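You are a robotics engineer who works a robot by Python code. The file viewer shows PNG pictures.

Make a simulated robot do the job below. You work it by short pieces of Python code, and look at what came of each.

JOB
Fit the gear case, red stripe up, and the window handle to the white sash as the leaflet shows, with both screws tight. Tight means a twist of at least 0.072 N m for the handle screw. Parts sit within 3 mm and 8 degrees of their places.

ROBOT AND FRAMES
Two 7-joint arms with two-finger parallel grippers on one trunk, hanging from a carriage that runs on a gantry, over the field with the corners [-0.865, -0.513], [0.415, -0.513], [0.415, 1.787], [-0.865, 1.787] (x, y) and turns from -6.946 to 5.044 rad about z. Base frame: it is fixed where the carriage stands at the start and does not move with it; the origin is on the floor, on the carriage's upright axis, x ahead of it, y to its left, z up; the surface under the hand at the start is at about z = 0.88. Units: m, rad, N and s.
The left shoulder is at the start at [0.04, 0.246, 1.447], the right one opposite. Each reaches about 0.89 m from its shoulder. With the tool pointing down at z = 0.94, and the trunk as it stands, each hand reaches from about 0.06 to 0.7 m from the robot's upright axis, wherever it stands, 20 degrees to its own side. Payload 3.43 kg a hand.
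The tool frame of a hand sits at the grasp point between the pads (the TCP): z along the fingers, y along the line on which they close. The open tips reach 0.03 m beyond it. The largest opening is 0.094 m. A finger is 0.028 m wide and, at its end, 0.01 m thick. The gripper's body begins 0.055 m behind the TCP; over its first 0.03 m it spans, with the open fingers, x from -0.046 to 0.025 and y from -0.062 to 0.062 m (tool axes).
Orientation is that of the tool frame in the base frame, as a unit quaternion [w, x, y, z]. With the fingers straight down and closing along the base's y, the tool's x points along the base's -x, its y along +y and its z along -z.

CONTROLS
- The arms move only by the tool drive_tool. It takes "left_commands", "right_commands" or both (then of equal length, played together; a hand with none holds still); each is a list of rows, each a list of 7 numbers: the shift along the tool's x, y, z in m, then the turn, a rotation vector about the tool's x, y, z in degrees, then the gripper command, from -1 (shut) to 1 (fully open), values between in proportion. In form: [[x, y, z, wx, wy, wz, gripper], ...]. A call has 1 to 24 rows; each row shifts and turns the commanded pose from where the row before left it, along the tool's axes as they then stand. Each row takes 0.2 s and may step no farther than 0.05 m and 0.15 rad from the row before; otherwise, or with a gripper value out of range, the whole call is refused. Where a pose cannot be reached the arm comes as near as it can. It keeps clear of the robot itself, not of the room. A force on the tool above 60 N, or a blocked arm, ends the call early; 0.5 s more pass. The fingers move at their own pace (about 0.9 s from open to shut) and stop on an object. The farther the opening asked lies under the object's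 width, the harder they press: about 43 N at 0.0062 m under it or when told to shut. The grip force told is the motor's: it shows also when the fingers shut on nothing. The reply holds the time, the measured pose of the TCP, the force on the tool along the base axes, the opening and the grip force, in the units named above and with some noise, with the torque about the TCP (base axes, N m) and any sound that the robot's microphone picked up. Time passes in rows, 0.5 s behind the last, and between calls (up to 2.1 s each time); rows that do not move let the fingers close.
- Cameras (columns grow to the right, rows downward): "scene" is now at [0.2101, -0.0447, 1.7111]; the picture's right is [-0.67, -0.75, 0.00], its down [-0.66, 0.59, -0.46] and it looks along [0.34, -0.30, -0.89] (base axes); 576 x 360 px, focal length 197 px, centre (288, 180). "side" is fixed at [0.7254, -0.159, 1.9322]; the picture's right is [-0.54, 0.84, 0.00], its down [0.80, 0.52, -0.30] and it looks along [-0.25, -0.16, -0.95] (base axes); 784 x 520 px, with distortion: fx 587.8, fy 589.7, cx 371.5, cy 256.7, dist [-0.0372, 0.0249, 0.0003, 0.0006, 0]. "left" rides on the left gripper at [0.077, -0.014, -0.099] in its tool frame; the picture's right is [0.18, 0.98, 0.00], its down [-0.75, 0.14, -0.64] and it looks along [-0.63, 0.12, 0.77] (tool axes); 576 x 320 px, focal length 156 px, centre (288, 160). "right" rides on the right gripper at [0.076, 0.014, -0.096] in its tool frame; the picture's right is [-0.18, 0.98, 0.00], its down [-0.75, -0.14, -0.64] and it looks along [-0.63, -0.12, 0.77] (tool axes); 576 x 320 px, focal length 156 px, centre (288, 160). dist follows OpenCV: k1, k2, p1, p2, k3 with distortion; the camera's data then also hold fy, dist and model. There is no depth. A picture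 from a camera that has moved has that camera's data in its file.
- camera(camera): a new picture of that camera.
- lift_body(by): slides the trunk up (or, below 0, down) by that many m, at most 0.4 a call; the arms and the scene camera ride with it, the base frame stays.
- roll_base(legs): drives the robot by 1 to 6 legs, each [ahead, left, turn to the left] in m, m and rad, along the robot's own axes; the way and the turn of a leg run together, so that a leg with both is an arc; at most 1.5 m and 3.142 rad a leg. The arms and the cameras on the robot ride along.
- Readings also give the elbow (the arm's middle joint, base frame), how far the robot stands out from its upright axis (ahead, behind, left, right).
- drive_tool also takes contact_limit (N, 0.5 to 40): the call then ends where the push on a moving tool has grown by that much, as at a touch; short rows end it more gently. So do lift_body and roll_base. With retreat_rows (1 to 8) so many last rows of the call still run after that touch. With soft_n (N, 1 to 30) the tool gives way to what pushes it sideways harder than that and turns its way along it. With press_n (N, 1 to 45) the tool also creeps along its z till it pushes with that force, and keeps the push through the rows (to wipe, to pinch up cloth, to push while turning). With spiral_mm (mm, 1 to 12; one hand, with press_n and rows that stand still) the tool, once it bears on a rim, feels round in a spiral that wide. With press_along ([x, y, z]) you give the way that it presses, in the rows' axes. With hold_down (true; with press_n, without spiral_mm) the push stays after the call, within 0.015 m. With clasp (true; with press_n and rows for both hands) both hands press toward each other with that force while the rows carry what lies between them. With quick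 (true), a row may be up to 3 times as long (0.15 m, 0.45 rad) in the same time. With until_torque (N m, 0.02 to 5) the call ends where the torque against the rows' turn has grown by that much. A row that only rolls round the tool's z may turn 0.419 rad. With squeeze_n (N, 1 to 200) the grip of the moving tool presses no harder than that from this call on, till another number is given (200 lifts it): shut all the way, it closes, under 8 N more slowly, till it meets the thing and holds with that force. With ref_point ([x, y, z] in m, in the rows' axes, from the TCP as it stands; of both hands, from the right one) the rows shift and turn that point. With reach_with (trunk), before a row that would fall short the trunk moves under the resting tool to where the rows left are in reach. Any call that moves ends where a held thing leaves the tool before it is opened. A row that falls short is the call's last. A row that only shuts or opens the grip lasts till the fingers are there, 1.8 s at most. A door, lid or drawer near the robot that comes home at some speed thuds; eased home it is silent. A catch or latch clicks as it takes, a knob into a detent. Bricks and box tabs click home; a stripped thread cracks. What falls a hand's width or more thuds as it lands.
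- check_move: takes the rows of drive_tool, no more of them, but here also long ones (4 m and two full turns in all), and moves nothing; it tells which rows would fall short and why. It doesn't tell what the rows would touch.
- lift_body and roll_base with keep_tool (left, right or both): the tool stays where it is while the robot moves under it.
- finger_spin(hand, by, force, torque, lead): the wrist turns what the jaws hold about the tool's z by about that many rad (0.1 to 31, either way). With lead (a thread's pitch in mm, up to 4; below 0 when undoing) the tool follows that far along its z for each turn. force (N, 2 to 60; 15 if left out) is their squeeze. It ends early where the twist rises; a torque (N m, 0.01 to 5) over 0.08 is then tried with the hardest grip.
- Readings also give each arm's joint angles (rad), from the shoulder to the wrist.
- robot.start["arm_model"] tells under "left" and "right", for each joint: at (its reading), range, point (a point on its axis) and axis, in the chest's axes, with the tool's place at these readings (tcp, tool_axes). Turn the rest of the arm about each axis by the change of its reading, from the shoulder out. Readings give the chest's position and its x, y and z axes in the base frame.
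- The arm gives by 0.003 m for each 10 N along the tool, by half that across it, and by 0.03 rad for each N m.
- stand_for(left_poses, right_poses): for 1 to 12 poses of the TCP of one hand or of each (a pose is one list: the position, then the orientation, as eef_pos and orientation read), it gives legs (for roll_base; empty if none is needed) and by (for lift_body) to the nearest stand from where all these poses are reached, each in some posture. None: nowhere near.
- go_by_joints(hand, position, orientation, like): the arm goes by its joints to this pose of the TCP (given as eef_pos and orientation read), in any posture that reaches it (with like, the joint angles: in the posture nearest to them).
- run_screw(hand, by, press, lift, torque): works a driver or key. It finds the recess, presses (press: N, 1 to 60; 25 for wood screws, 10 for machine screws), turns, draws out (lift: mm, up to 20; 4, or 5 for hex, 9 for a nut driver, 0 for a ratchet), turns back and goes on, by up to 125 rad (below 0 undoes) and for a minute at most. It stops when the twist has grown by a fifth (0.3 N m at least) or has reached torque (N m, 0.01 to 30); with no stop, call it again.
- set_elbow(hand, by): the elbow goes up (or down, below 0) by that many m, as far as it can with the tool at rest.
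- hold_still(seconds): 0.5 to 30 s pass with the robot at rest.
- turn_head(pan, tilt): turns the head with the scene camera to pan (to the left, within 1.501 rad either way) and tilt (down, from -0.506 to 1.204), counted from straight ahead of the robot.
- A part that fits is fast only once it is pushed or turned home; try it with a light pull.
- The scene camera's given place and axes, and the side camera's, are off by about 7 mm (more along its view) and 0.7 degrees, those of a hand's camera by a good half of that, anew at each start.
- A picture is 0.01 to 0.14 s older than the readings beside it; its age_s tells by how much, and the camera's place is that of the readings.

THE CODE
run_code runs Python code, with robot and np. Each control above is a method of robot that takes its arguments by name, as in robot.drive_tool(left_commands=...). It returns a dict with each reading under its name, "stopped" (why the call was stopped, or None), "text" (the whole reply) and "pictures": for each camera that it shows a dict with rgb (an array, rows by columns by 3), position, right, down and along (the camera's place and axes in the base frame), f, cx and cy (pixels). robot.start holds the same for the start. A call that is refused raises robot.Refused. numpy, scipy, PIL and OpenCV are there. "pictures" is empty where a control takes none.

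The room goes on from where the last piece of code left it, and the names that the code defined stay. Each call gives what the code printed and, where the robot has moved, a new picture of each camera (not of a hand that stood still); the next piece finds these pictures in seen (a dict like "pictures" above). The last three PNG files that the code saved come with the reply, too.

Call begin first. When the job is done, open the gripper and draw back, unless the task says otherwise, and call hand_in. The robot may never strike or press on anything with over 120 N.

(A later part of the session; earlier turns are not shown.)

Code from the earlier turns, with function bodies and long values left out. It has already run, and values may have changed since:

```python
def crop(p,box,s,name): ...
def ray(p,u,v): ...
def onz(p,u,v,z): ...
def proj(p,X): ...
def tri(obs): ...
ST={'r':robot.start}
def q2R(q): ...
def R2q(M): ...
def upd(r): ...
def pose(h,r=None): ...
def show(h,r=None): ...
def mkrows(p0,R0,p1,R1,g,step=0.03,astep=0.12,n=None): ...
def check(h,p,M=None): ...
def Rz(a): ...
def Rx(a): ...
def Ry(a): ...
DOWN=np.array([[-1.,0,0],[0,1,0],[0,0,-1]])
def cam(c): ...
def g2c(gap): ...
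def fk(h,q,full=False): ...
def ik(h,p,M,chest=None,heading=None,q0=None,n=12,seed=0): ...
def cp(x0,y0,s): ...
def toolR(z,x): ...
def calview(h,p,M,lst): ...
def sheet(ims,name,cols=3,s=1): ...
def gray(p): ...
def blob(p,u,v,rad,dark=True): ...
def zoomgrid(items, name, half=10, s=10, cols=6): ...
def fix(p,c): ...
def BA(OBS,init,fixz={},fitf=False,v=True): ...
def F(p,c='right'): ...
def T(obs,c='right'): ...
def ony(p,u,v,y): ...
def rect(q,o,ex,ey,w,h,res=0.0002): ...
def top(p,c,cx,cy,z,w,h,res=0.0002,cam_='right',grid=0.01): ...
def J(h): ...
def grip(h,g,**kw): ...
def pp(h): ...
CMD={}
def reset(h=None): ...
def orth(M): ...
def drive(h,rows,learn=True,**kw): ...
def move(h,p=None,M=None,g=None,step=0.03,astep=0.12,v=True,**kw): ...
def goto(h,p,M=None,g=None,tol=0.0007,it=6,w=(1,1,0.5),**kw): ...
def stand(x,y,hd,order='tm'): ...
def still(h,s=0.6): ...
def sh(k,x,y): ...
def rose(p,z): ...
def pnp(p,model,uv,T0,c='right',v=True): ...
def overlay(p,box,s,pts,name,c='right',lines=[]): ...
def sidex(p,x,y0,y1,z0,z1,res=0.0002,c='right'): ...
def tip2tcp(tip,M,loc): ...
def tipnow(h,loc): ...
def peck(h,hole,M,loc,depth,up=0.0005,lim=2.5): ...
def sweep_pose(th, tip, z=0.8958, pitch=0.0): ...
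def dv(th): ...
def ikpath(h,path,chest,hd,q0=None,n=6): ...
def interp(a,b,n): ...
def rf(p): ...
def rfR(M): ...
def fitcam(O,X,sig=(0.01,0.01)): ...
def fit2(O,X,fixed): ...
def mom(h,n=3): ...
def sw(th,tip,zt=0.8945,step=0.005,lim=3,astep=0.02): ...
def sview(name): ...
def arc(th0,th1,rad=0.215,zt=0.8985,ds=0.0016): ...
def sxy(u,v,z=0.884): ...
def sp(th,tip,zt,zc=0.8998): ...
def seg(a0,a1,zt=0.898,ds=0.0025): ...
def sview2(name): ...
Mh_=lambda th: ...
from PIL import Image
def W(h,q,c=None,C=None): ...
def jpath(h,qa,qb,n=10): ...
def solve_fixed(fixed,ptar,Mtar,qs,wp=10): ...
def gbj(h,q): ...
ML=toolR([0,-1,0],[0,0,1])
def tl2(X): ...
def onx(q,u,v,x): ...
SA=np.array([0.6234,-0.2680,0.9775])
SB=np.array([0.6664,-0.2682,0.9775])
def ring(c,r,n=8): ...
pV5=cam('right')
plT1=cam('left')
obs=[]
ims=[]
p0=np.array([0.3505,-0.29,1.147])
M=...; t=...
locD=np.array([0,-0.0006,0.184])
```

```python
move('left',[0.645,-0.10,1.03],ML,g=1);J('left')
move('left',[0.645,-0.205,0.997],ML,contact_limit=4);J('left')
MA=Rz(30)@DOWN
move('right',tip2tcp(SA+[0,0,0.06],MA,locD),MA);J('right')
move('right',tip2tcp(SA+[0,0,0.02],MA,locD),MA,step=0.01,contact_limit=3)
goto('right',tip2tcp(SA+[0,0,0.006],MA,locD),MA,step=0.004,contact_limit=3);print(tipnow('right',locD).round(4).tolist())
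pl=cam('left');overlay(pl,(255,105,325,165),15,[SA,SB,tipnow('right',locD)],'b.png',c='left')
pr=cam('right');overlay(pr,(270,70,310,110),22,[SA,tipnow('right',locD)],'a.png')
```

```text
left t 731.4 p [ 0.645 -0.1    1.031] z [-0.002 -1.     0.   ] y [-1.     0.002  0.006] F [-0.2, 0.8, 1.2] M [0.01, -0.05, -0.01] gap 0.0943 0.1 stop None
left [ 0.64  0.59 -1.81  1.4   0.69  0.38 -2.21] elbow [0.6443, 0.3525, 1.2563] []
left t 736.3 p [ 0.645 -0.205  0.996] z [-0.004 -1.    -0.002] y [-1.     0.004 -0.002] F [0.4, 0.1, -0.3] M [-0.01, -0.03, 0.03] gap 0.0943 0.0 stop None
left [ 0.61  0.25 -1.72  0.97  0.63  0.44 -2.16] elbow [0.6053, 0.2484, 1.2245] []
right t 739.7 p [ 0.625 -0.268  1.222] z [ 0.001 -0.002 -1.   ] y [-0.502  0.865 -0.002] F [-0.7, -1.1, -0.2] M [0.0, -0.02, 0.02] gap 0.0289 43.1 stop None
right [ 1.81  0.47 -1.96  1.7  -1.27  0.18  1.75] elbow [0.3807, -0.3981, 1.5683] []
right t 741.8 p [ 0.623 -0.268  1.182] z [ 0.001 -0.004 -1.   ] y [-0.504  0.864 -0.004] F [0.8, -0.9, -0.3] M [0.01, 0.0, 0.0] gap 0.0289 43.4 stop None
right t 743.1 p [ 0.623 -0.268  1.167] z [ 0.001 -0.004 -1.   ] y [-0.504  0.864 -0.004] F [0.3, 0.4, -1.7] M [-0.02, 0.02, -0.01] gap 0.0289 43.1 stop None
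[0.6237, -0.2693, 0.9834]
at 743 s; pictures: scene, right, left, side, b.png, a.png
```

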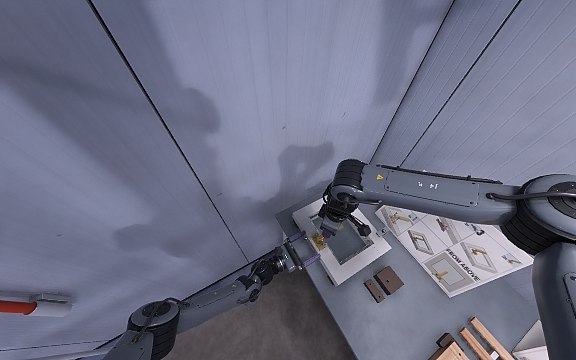

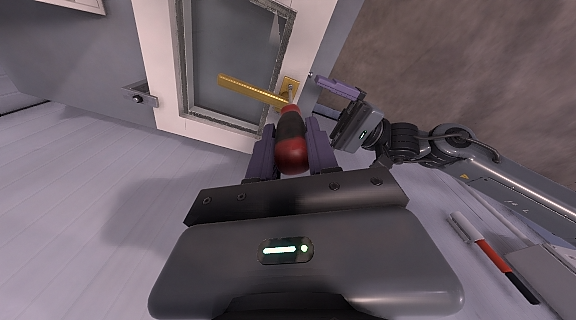

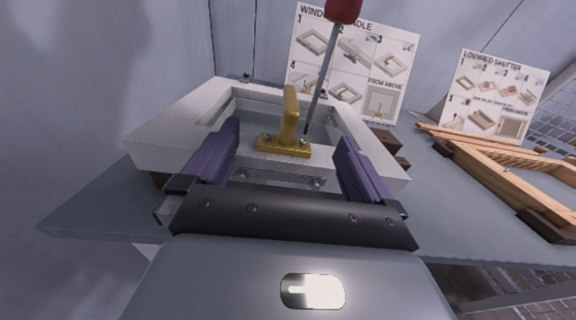

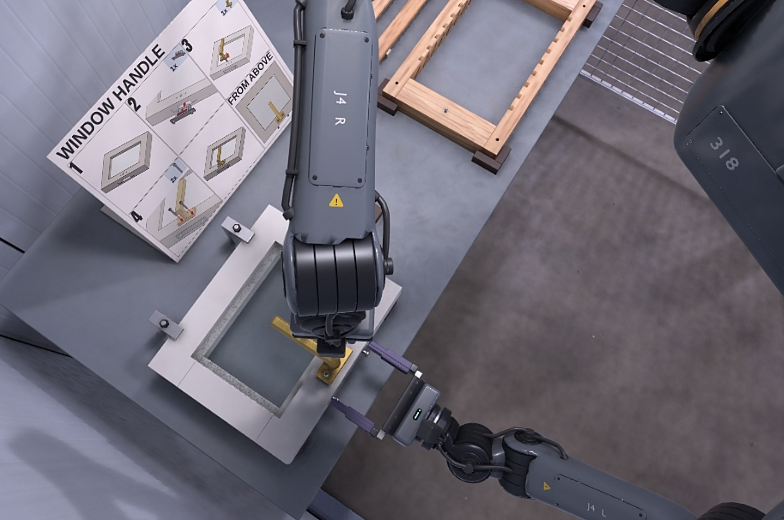

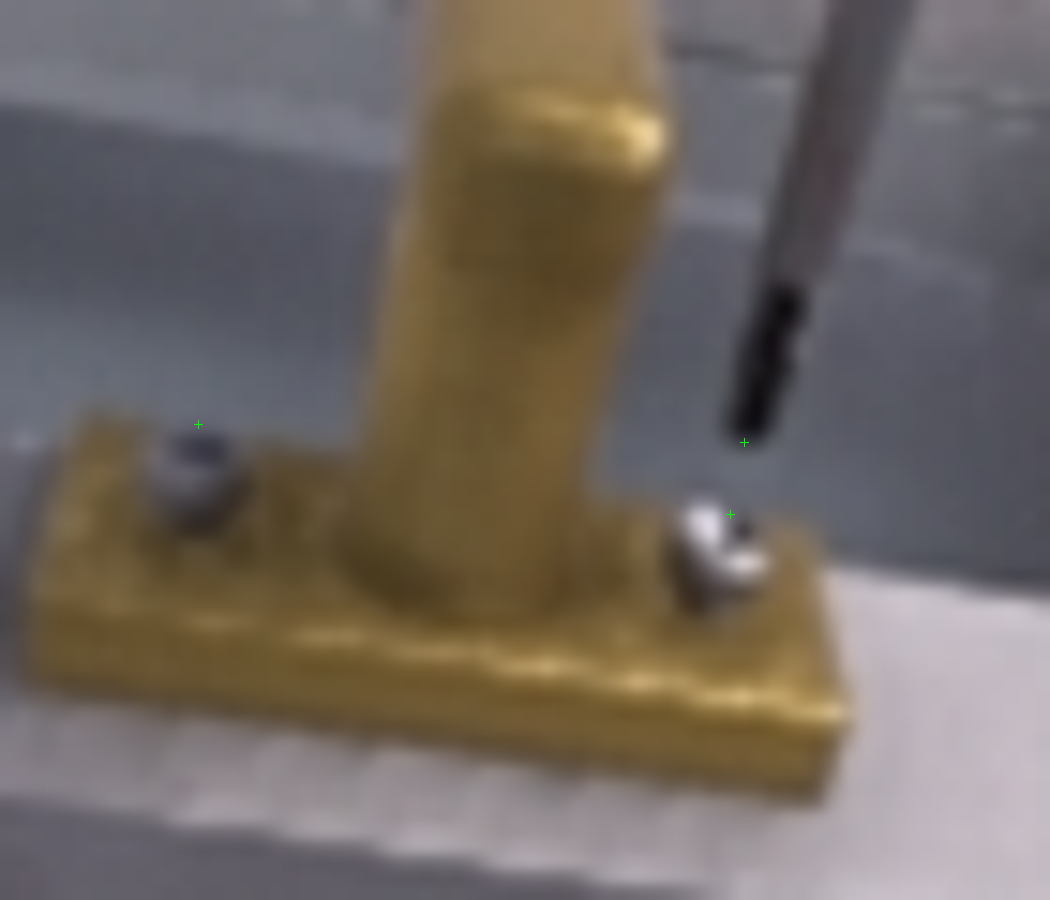

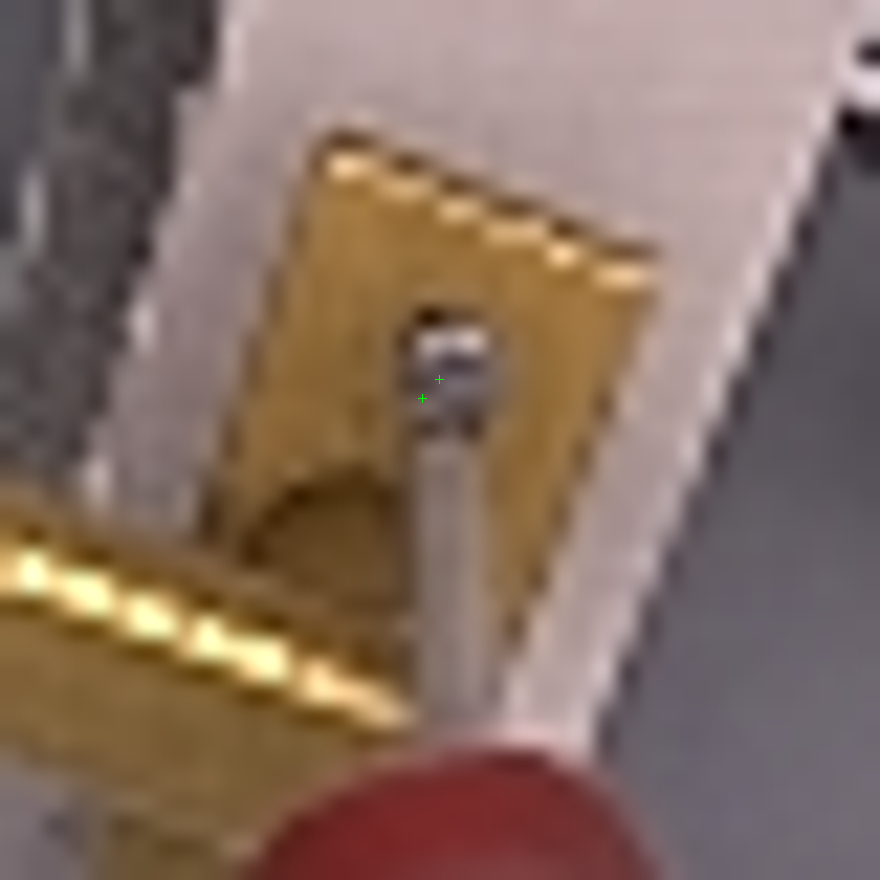

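```python
r=upd(robot.run_screw(hand='right',by=14,press=10,lift=4,torque=0.11));reset();print(r['text'])
print(tipnow('right',locD).round(4).tolist())
pl=cam('left');overlay(pl,(255,105,325,165),15,[SA,SB],'b.png',c='left')
pr=cam('right');overlay(pr,(270,70,310,110),22,[SA,tipnow('right',locD)],'a.png')
```

```text
time_s: 799.7
left_eef_pos: [0.6442, -0.2047, 0.9957]
left_orientation: [-0.5, -0.499, 0.501, -0.499]
left_wrist_force: [-0.9, 0.3, 0.6]
left_moment: [0.04, -0.02, -0.01]
left_finger_gap: 0.0943
left_finger_force: 0.0
left_joint angles: [0.6, 0.246, -1.707, 0.967, 0.62, 0.45, -2.166]
left_elbow: [0.6041, 0.2503, 1.2222]
right_eef_pos: [0.6221, -0.2686, 1.1602]
right_orientation: [-0.001, 0.06, 0.998, 0.003]
right_wrist_force: [-0.3, -0.5, -1.0]
right_moment: [-0.03, -0.03, -0.03]
right_finger_gap: 0.0289
right_finger_force: 43.0
right_joint angles: [1.422, 0.506, -1.59, 1.583, -1.48, -0.124, 2.251]
right_elbow: [0.3774, -0.4013, 1.4571]
trunk travel left (down, up): [-0.656, 0.125]
robot x, y, heading: [0.2609, 0.1016, -0.513]
stands out: [0.565, 0.094, 0.375, 0.452]
chest position: [0.2594, 0.1009, 1.5034]
chest axes: [[0.8712, -0.4909, -0.0001], [0.4909, 0.8712, -0.0001], [0.0001, 0.0, 1.0]]
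head pan, tilt: [-0.002, 0.949]
turned: 11.798
[0.6217, -0.2681, 0.9762]
at 800 s; pictures: scene, right, left, side, b.png, a.png
```

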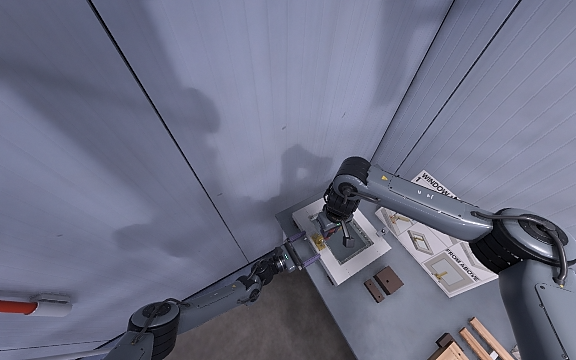

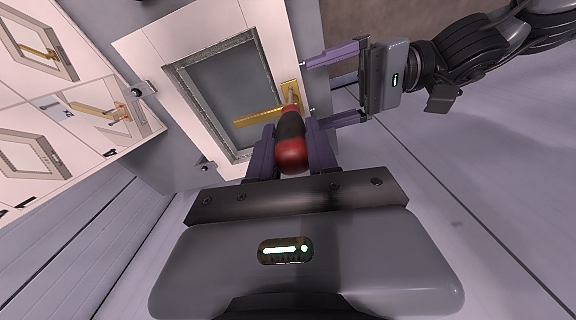

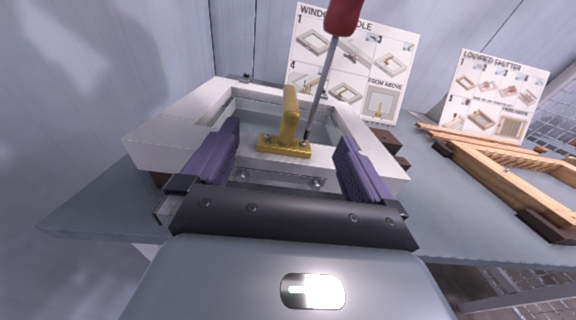

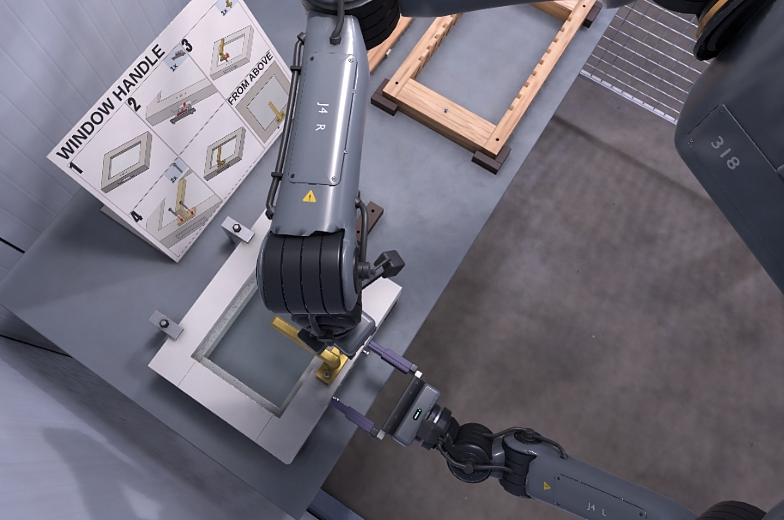

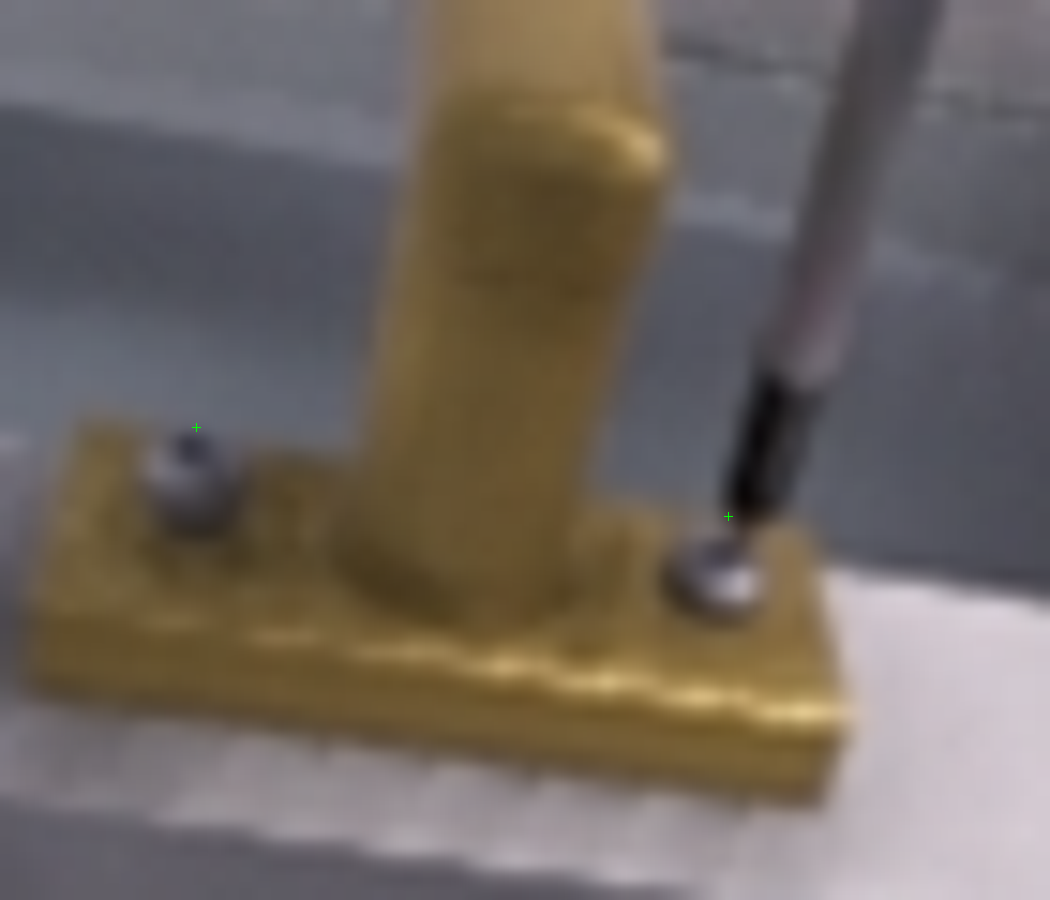

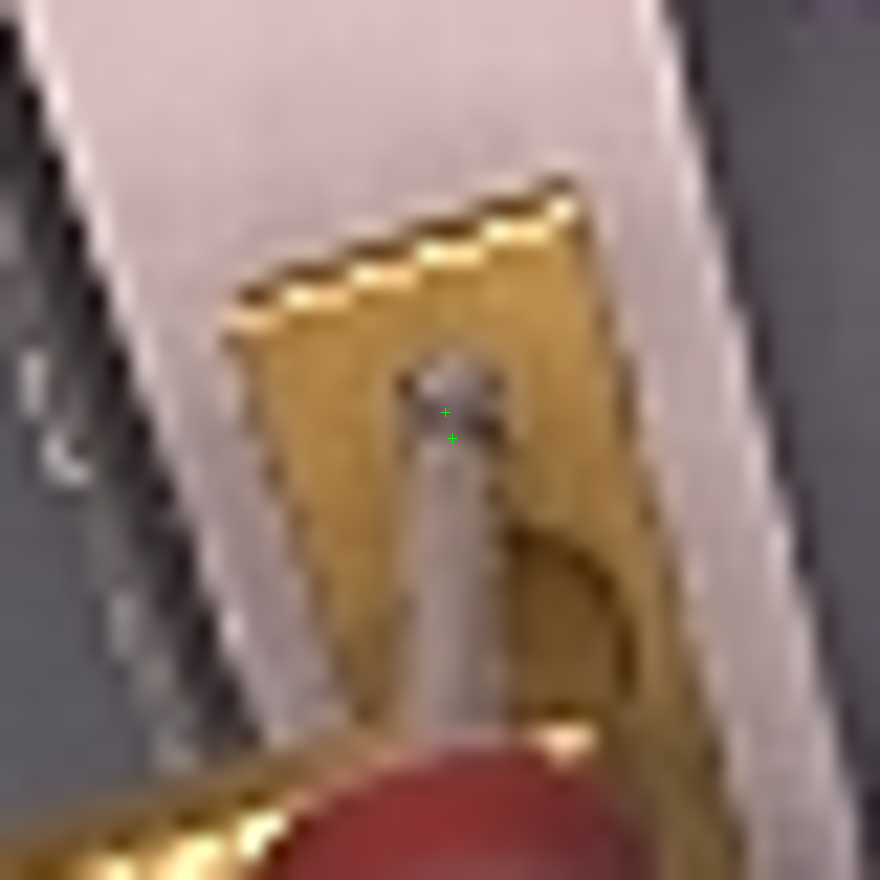

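```python
locD=np.array([0,0.0,0.184])
def aim(S_,yw,up=0.006):
    M_=Rz(yw)@DOWN
    t=tipnow('right',locD)
    if t[2]<S_[2]+0.010: move('right',CMD['right'][0]+[0,0,S_[2]+0.012-t[2]],step=0.004,v=False)
    move('right',tip2tcp(S_+[0,0,0.014],M_,locD),M_,v=False)
    q=ST['r']['right_joint angles']
    if q[4]<-1.25:
        upd(robot.set_elbow(hand='right',by=float(1.575-ST['r']['right_elbow'][2])));reset('right');J('right')
    for k in range(5):
        move('right',tip2tcp(S_+[0,0,up+0.002],M_,locD),M_,step=0.004,v=False)
        move('right',tip2tcp(S_+[0,0,up],M_,locD),M_,step=0.004,v=False)
        e=tipnow('right',locD)-S_
        if np.linalg.norm(e[:2])<0.0007: break
    print('aim err',e.round(4).tolist(),k);J('right')
def look2(S_):
    pl=cam('left');overlay(pl,(255,105,325,165),15,[SA,SB],'b.png',c='left')
    pr=cam('right');overlay(pr,(270,70,310,110),22,[S_,tipnow('right',locD)],'a.png');return pl,pr
def rs(by,torque,press=10):
    r=upd(robot.run_screw(hand='right',by=by,press=press,lift=4,torque=torque));reset()
    L=r['text'].split('\n');print([l for l in L if not l.startswith(('left_','chest','head pan','stands','robot x','trunk'))],r['stopped'])
    print('tip',tipnow('right',locD).round(4).tolist());return r
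aim(SA-[0,0,0.002],30)
rs(20,0.11)
look2(SA);
```

```text
aim err [0.0004, 0.0003, 0.0066] 3
right [ 1.72  0.45 -2.01  1.65 -1.18  0.1   1.73] elbow [0.3878, -0.3964, 1.5363] []
['time_s: 865.2', 'right_eef_pos: [0.6211, -0.2687, 1.1585]', 'right_orientation: [-0.001, 0.043, 0.999, 0.003]', 'right_wrist_force: [-0.6, 0.5, -0.6]', 'right_moment: [0.0, 0.0, -0.01]', 'right_finger_gap: 0.0289', 'right_finger_force: 42.8', 'right_joint angles: [1.456, 0.51, -1.607, 1.604, -1.48, -0.099, 2.238]', 'right_elbow: [0.3762, -0.4065, 1.4551]', 'turned: 17.087'] None
tip [0.6208, -0.2676, 0.9745]
at 865 s; pictures: scene, side, b.png, a.png
```

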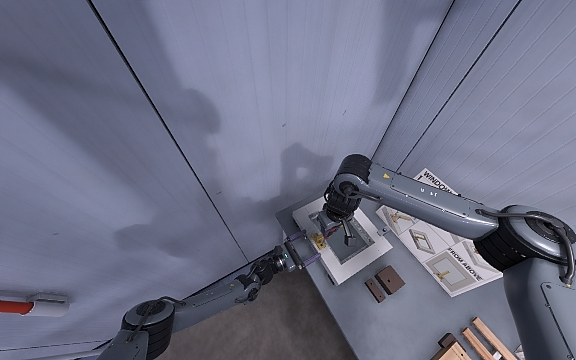

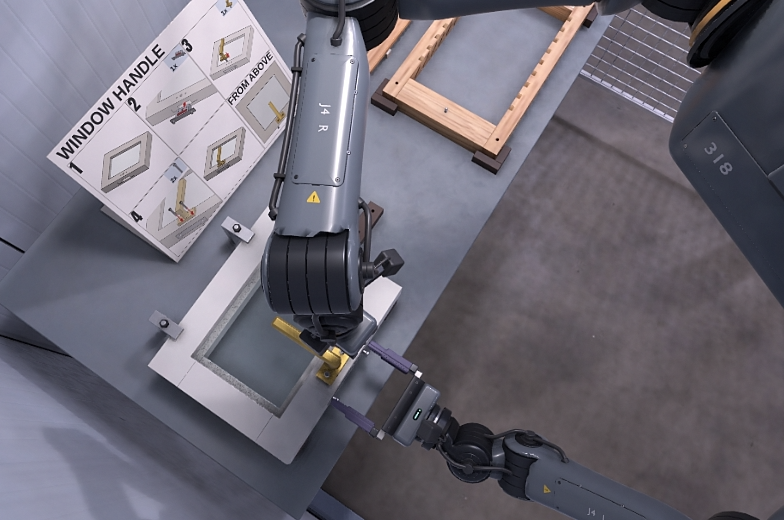

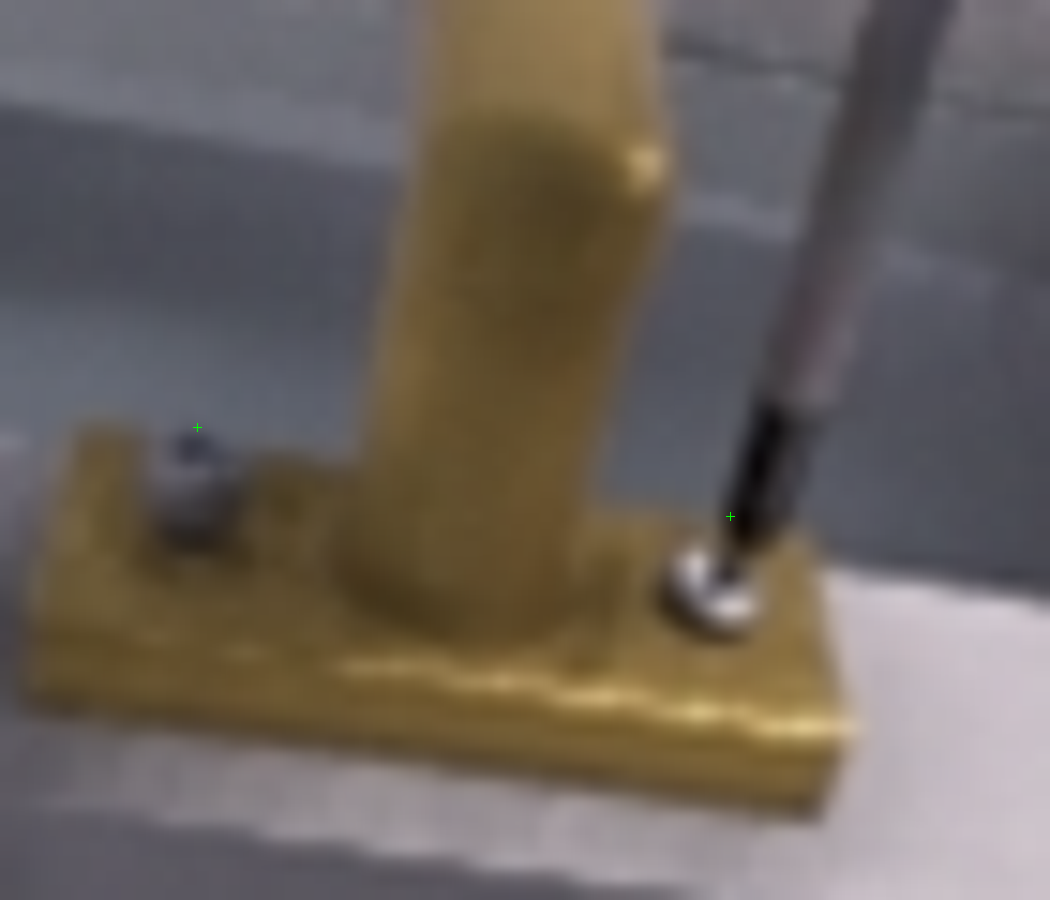

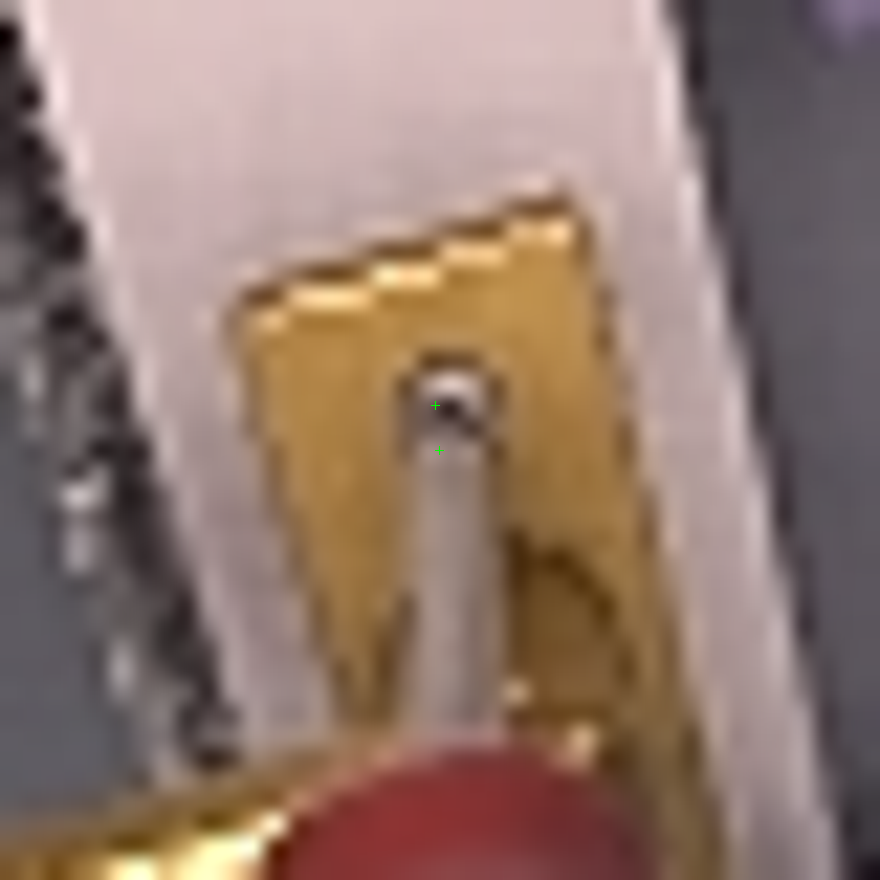

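```python
def hop(S_from,S_to,yw=30):
    M_=Rz(yw)@DOWN
    move('right',CMD['right'][0]+[0,0,0.012],step=0.004,v=False)
    move('right',tip2tcp(np.r_[S_from[:2],1.04],M_,locD),M_,step=0.015,v=False)
    move('right',tip2tcp(np.r_[S_to[:2],1.04],M_,locD),M_,step=0.02,v=False)
    move('right',tip2tcp(S_to+[0,0,0.014],M_,locD),M_,step=0.01,contact_limit=3)
hop(SA,SB)
aim(SB,30)
look2(SB);
```

```text
right t 871.9 p [ 0.666 -0.267  1.177] z [-0.002 -0.001 -1.   ] y [-0.5    0.866  0.001] F [-0.2, 0.3, -0.5] M [0.01, -0.03, 0.0] gap 0.0289 42.8 stop None
aim err [0.0006, 0.002, 0.0056] 4
right [ 1.73  0.33 -2.05  1.47 -1.17  0.19  1.68] elbow [0.4157, -0.366, 1.5426] []
at 878 s; pictures: scene, right, side, b.png, a.png
```

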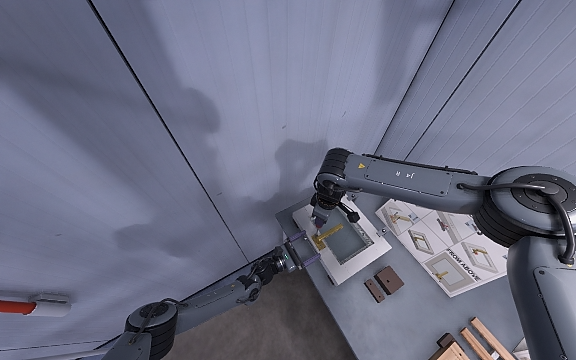

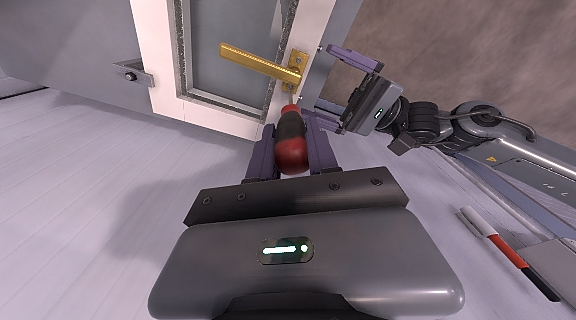

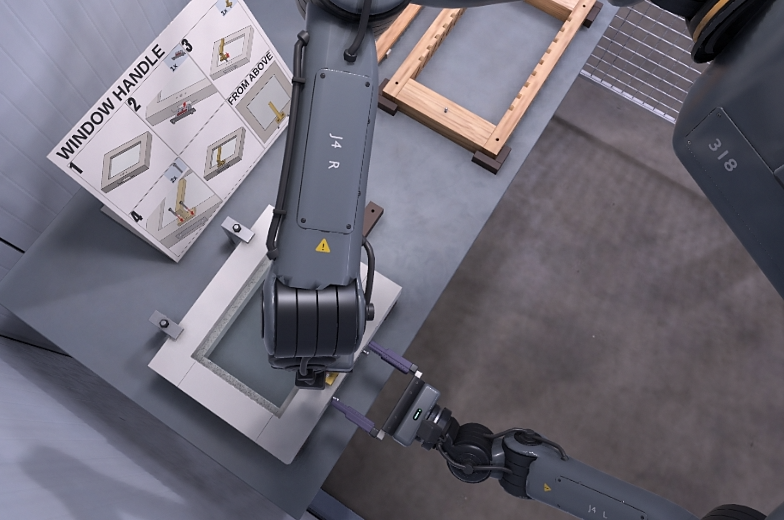

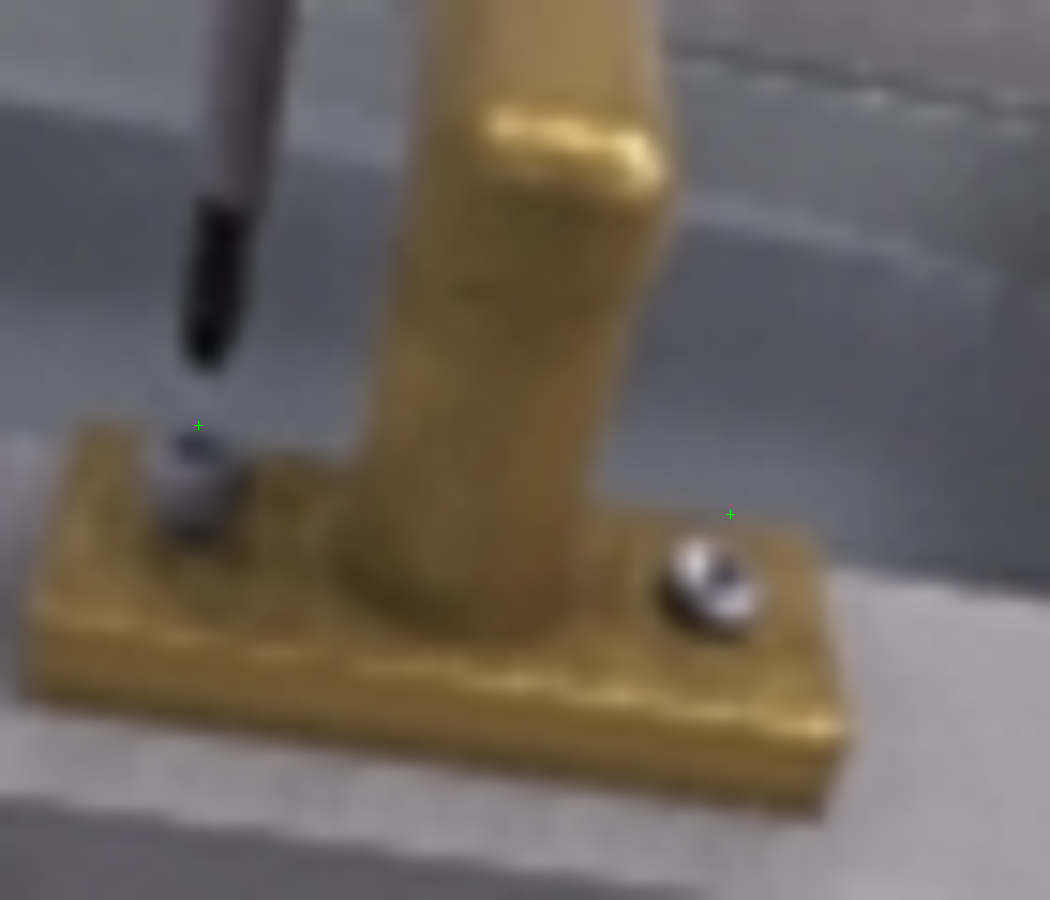

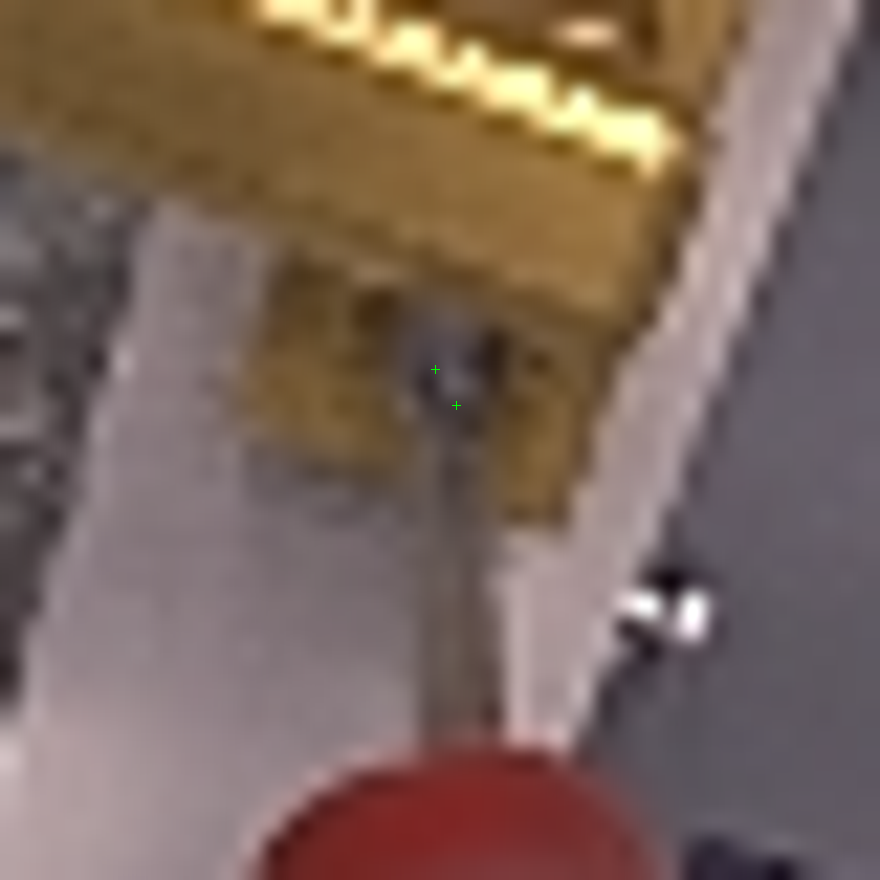

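```python
M_=Rz(30)@DOWN
for k in range(5):
    e=tipnow('right',locD)-SB-[0,0.0004,0.006]
    if np.linalg.norm(e[:2])<0.0007: break
    drive('right',mkrows(CMD['right'][0],CMD['right'][1],CMD['right'][0]-0.7*e,M_,-1))
print(e.round(4).tolist(),k)
rs(20,0.11)
look2(SB);
```

```text
[0.0002, 0.0001, 0.0017] 4
['time_s: 942.8', 'right_eef_pos: [0.6665, -0.2677, 1.1607]', 'right_orientation: [0.0, 0.024, 1.0, 0.0]', 'right_wrist_force: [0.4, 0.7, 0.4]', 'right_moment: [-0.04, 0.01, -0.01]', 'right_finger_gap: 0.0288', 'right_finger_force: 43.5', 'right_joint angles: [1.447, 0.386, -1.595, 1.377, -1.48, -0.096, 2.094]', 'right_elbow: [0.4057, -0.3814, 1.4569]', 'turned: 17.767'] None
tip [0.6665, -0.2677, 0.9767]
at 943 s; pictures: scene, right, side, b.png, a.png
```

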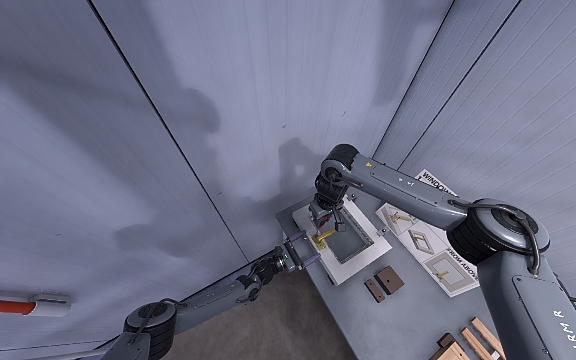

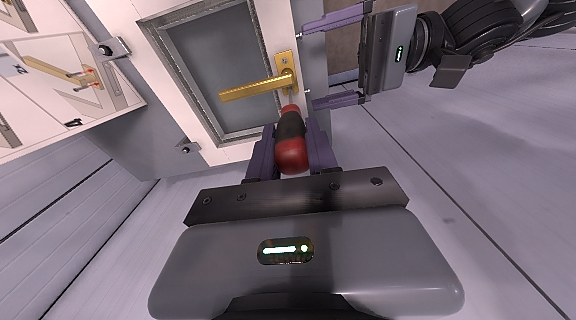

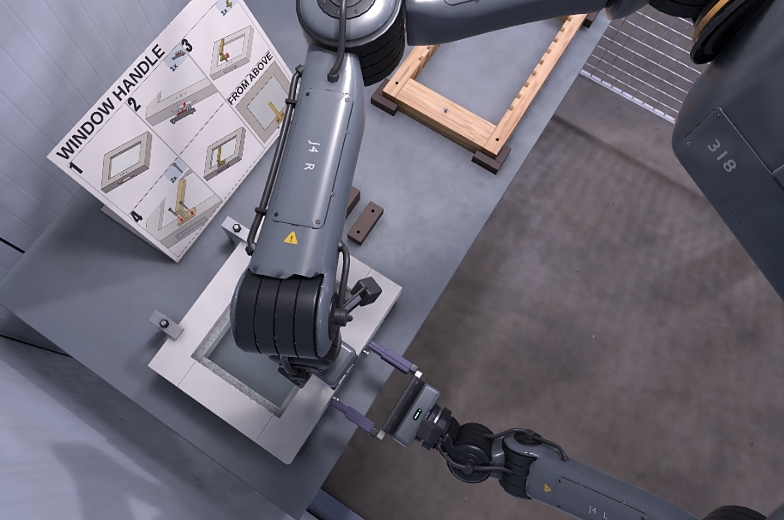

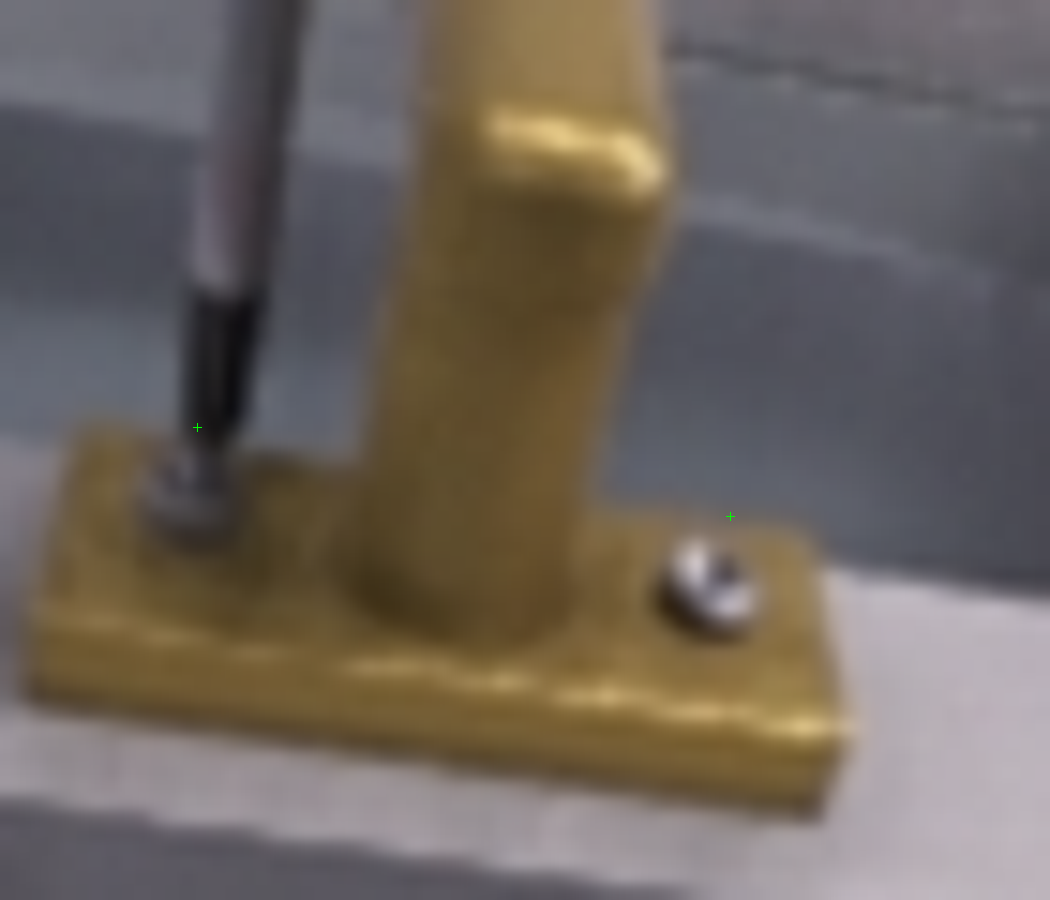

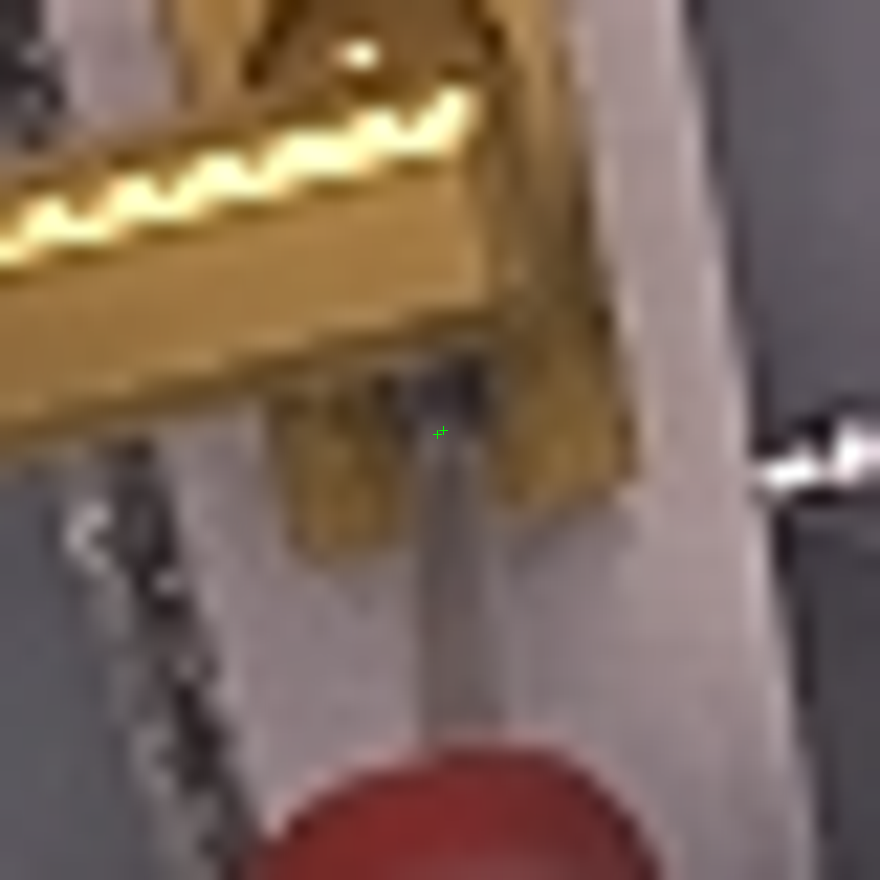

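```python
def aim2(S_,yw=30,up=0.006):
    M_=Rz(yw)@DOWN
    t=tipnow('right',locD)
    if t[2]<S_[2]+0.010: move('right',CMD['right'][0]+[0,0,S_[2]+0.012-t[2]],step=0.004,v=False)
    move('right',tip2tcp(S_+[0,0,0.012],M_,locD),M_,v=False)
    move('right',tip2tcp(S_+[0,0,up],M_,locD),M_,step=0.004,v=False)
    for k in range(8):
        e=tipnow('right',locD)-S_-[0,0,up]
        if np.linalg.norm(e[:2])<0.0008 and abs(e[2])<0.002: break
        drive('right',mkrows(CMD['right'][0],CMD['right'][1],CMD['right'][0]-0.6*e,M_,-1),learn=False)
    print('aim err',e.round(4).tolist(),k);J('right')
aim2(SB+[0,0.0004,-0.0022])
rs(20,0.11)
look2(SB);
```

```text
aim err [0.0004, 0.0003, -0.0006] 0
right [ 1.7   0.34 -2.01  1.46 -1.19  0.16  1.66] elbow [0.417, -0.3711, 1.5321] []
['time_s: 1001.8', 'right_eef_pos: [0.6656, -0.2673, 1.1535]', 'right_orientation: [0.004, 0.902, -0.431, 0.003]', 'right_wrist_force: [0.5, -0.2, 0.5]', 'right_moment: [0.01, -0.14, 0.01]', 'right_finger_gap: 0.0289', 'right_finger_force: 43.5', 'right_joint angles: [1.555, 0.367, -1.815, 1.412, -1.325, 0.017, -0.141]', 'right_elbow: [0.4112, -0.3737, 1.4898]', 'turned: 14.539', 'stopped: the twist has grown'] the twist has grown
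tip [0.666, -0.2691, 0.9695]
at 1002 s; pictures: scene, right, side, b.png, a.png
```

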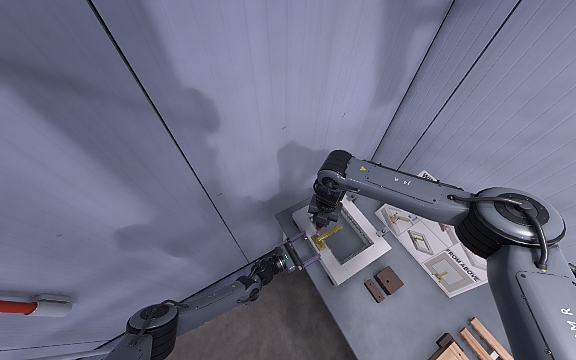

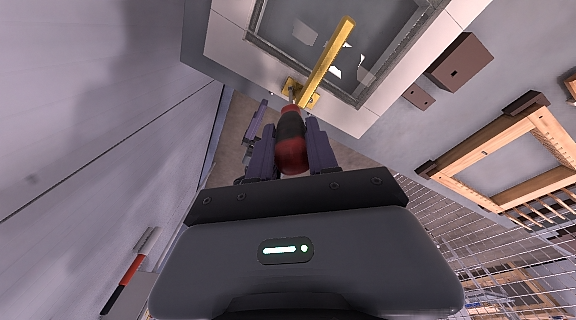

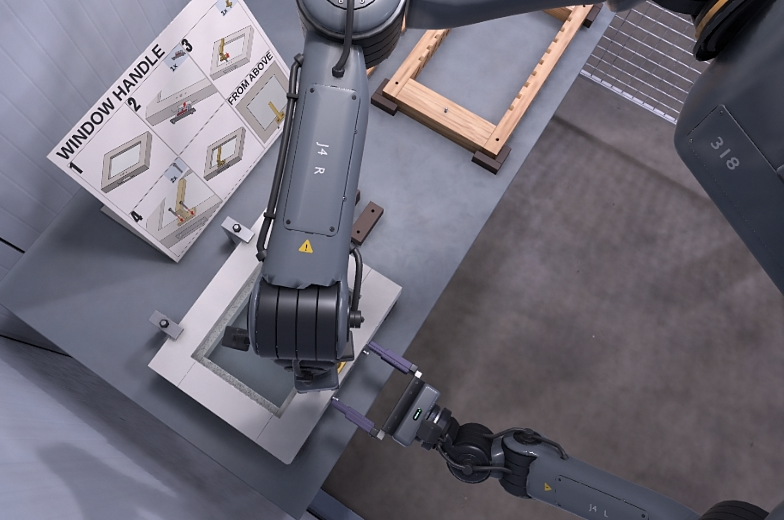

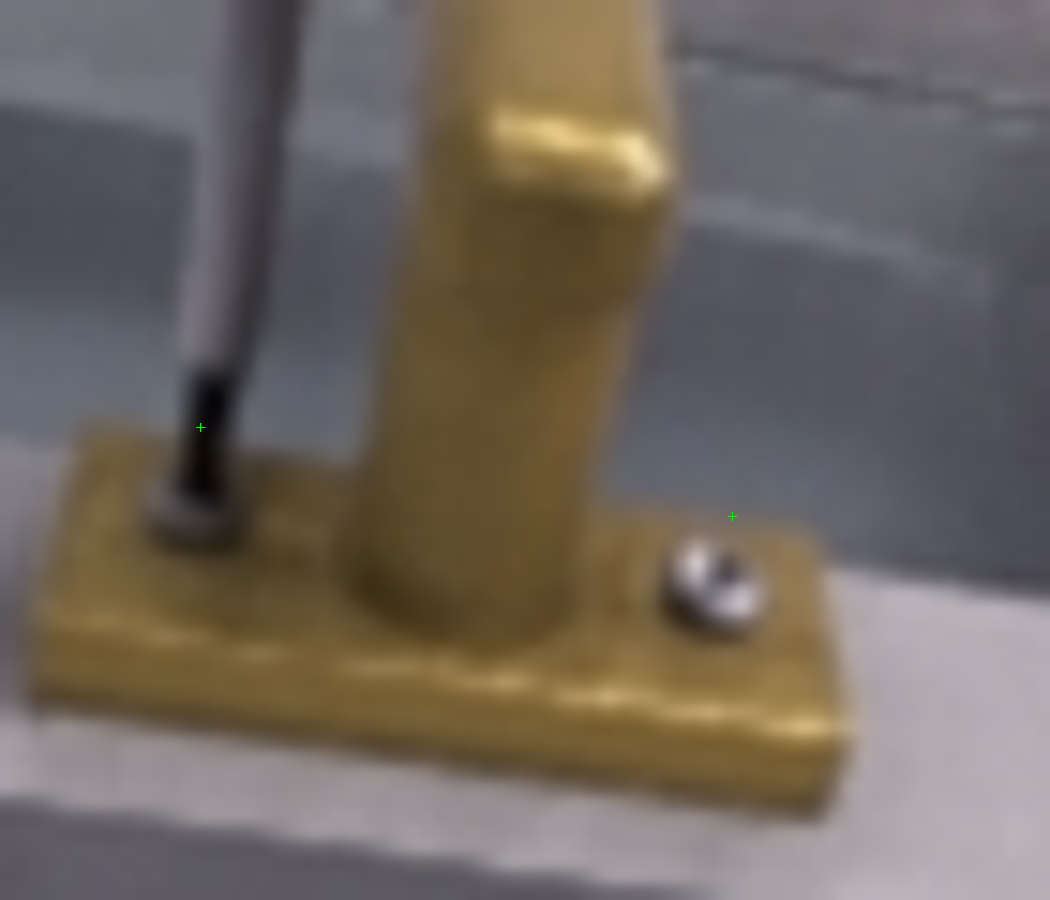

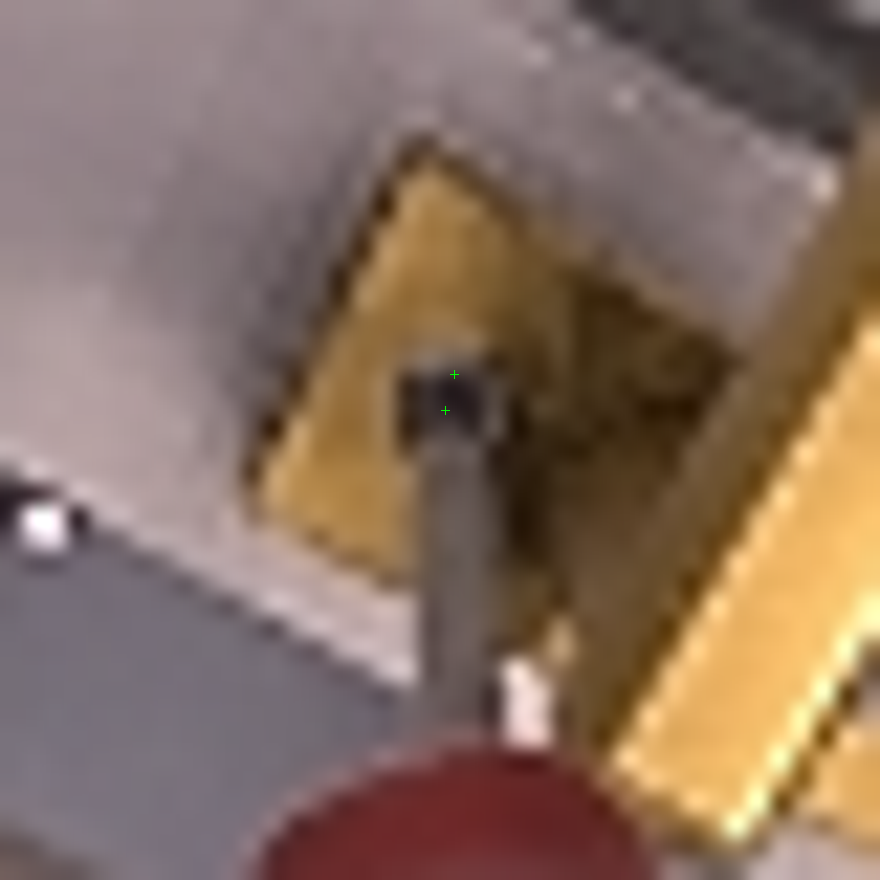

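```python
def mz(n=8):
    ms=[];fs=[]
    for k in range(n):
        upd(robot.hold_still(seconds=0.5));ms.append(ST['r']['right_moment']);fs.append(ST['r']['right_wrist_force'])
    ms=np.array(ms);return ms.mean(0),ms[:,2].std()/np.sqrt(n),np.mean(fs,0)
def yaw_now():
    M=pose('right')[1];return np.degrees(np.arctan2(-M[1,0],-M[0,0]))
print(mz(),yaw_now())
r=upd(robot.drive_tool(right_commands=[[0,0,0,0,0,0,-1]]*8,press_n=10,hold_down=True));reset('right');show('right')
print(mz(),yaw_now(),tipnow('right',locD).round(4).tolist())
```

```text
(array([-0.036, -0.065,  0.003]), np.float64(0.008052561704203204), array([ 0.438, -0.413, -0.138])) 128.81832592126983
right t 1007.8 p [ 0.668 -0.266  1.154] z [-0.002 -0.008 -1.   ] y [-0.781 -0.625  0.006] F [-0.9, 0.9, 10.6] M [-0.01, 0.23, -0.04] gap 0.0289 42.4 stop None
(array([-0.046,  0.141, -0.015]), np.float64(0.006846531968814576), array([-0.725, -0.562,  8.55 ])) 128.66520777363237 [0.6673, -0.2672, 0.9696]
at 1012 s; pictures: scene, left, side
```

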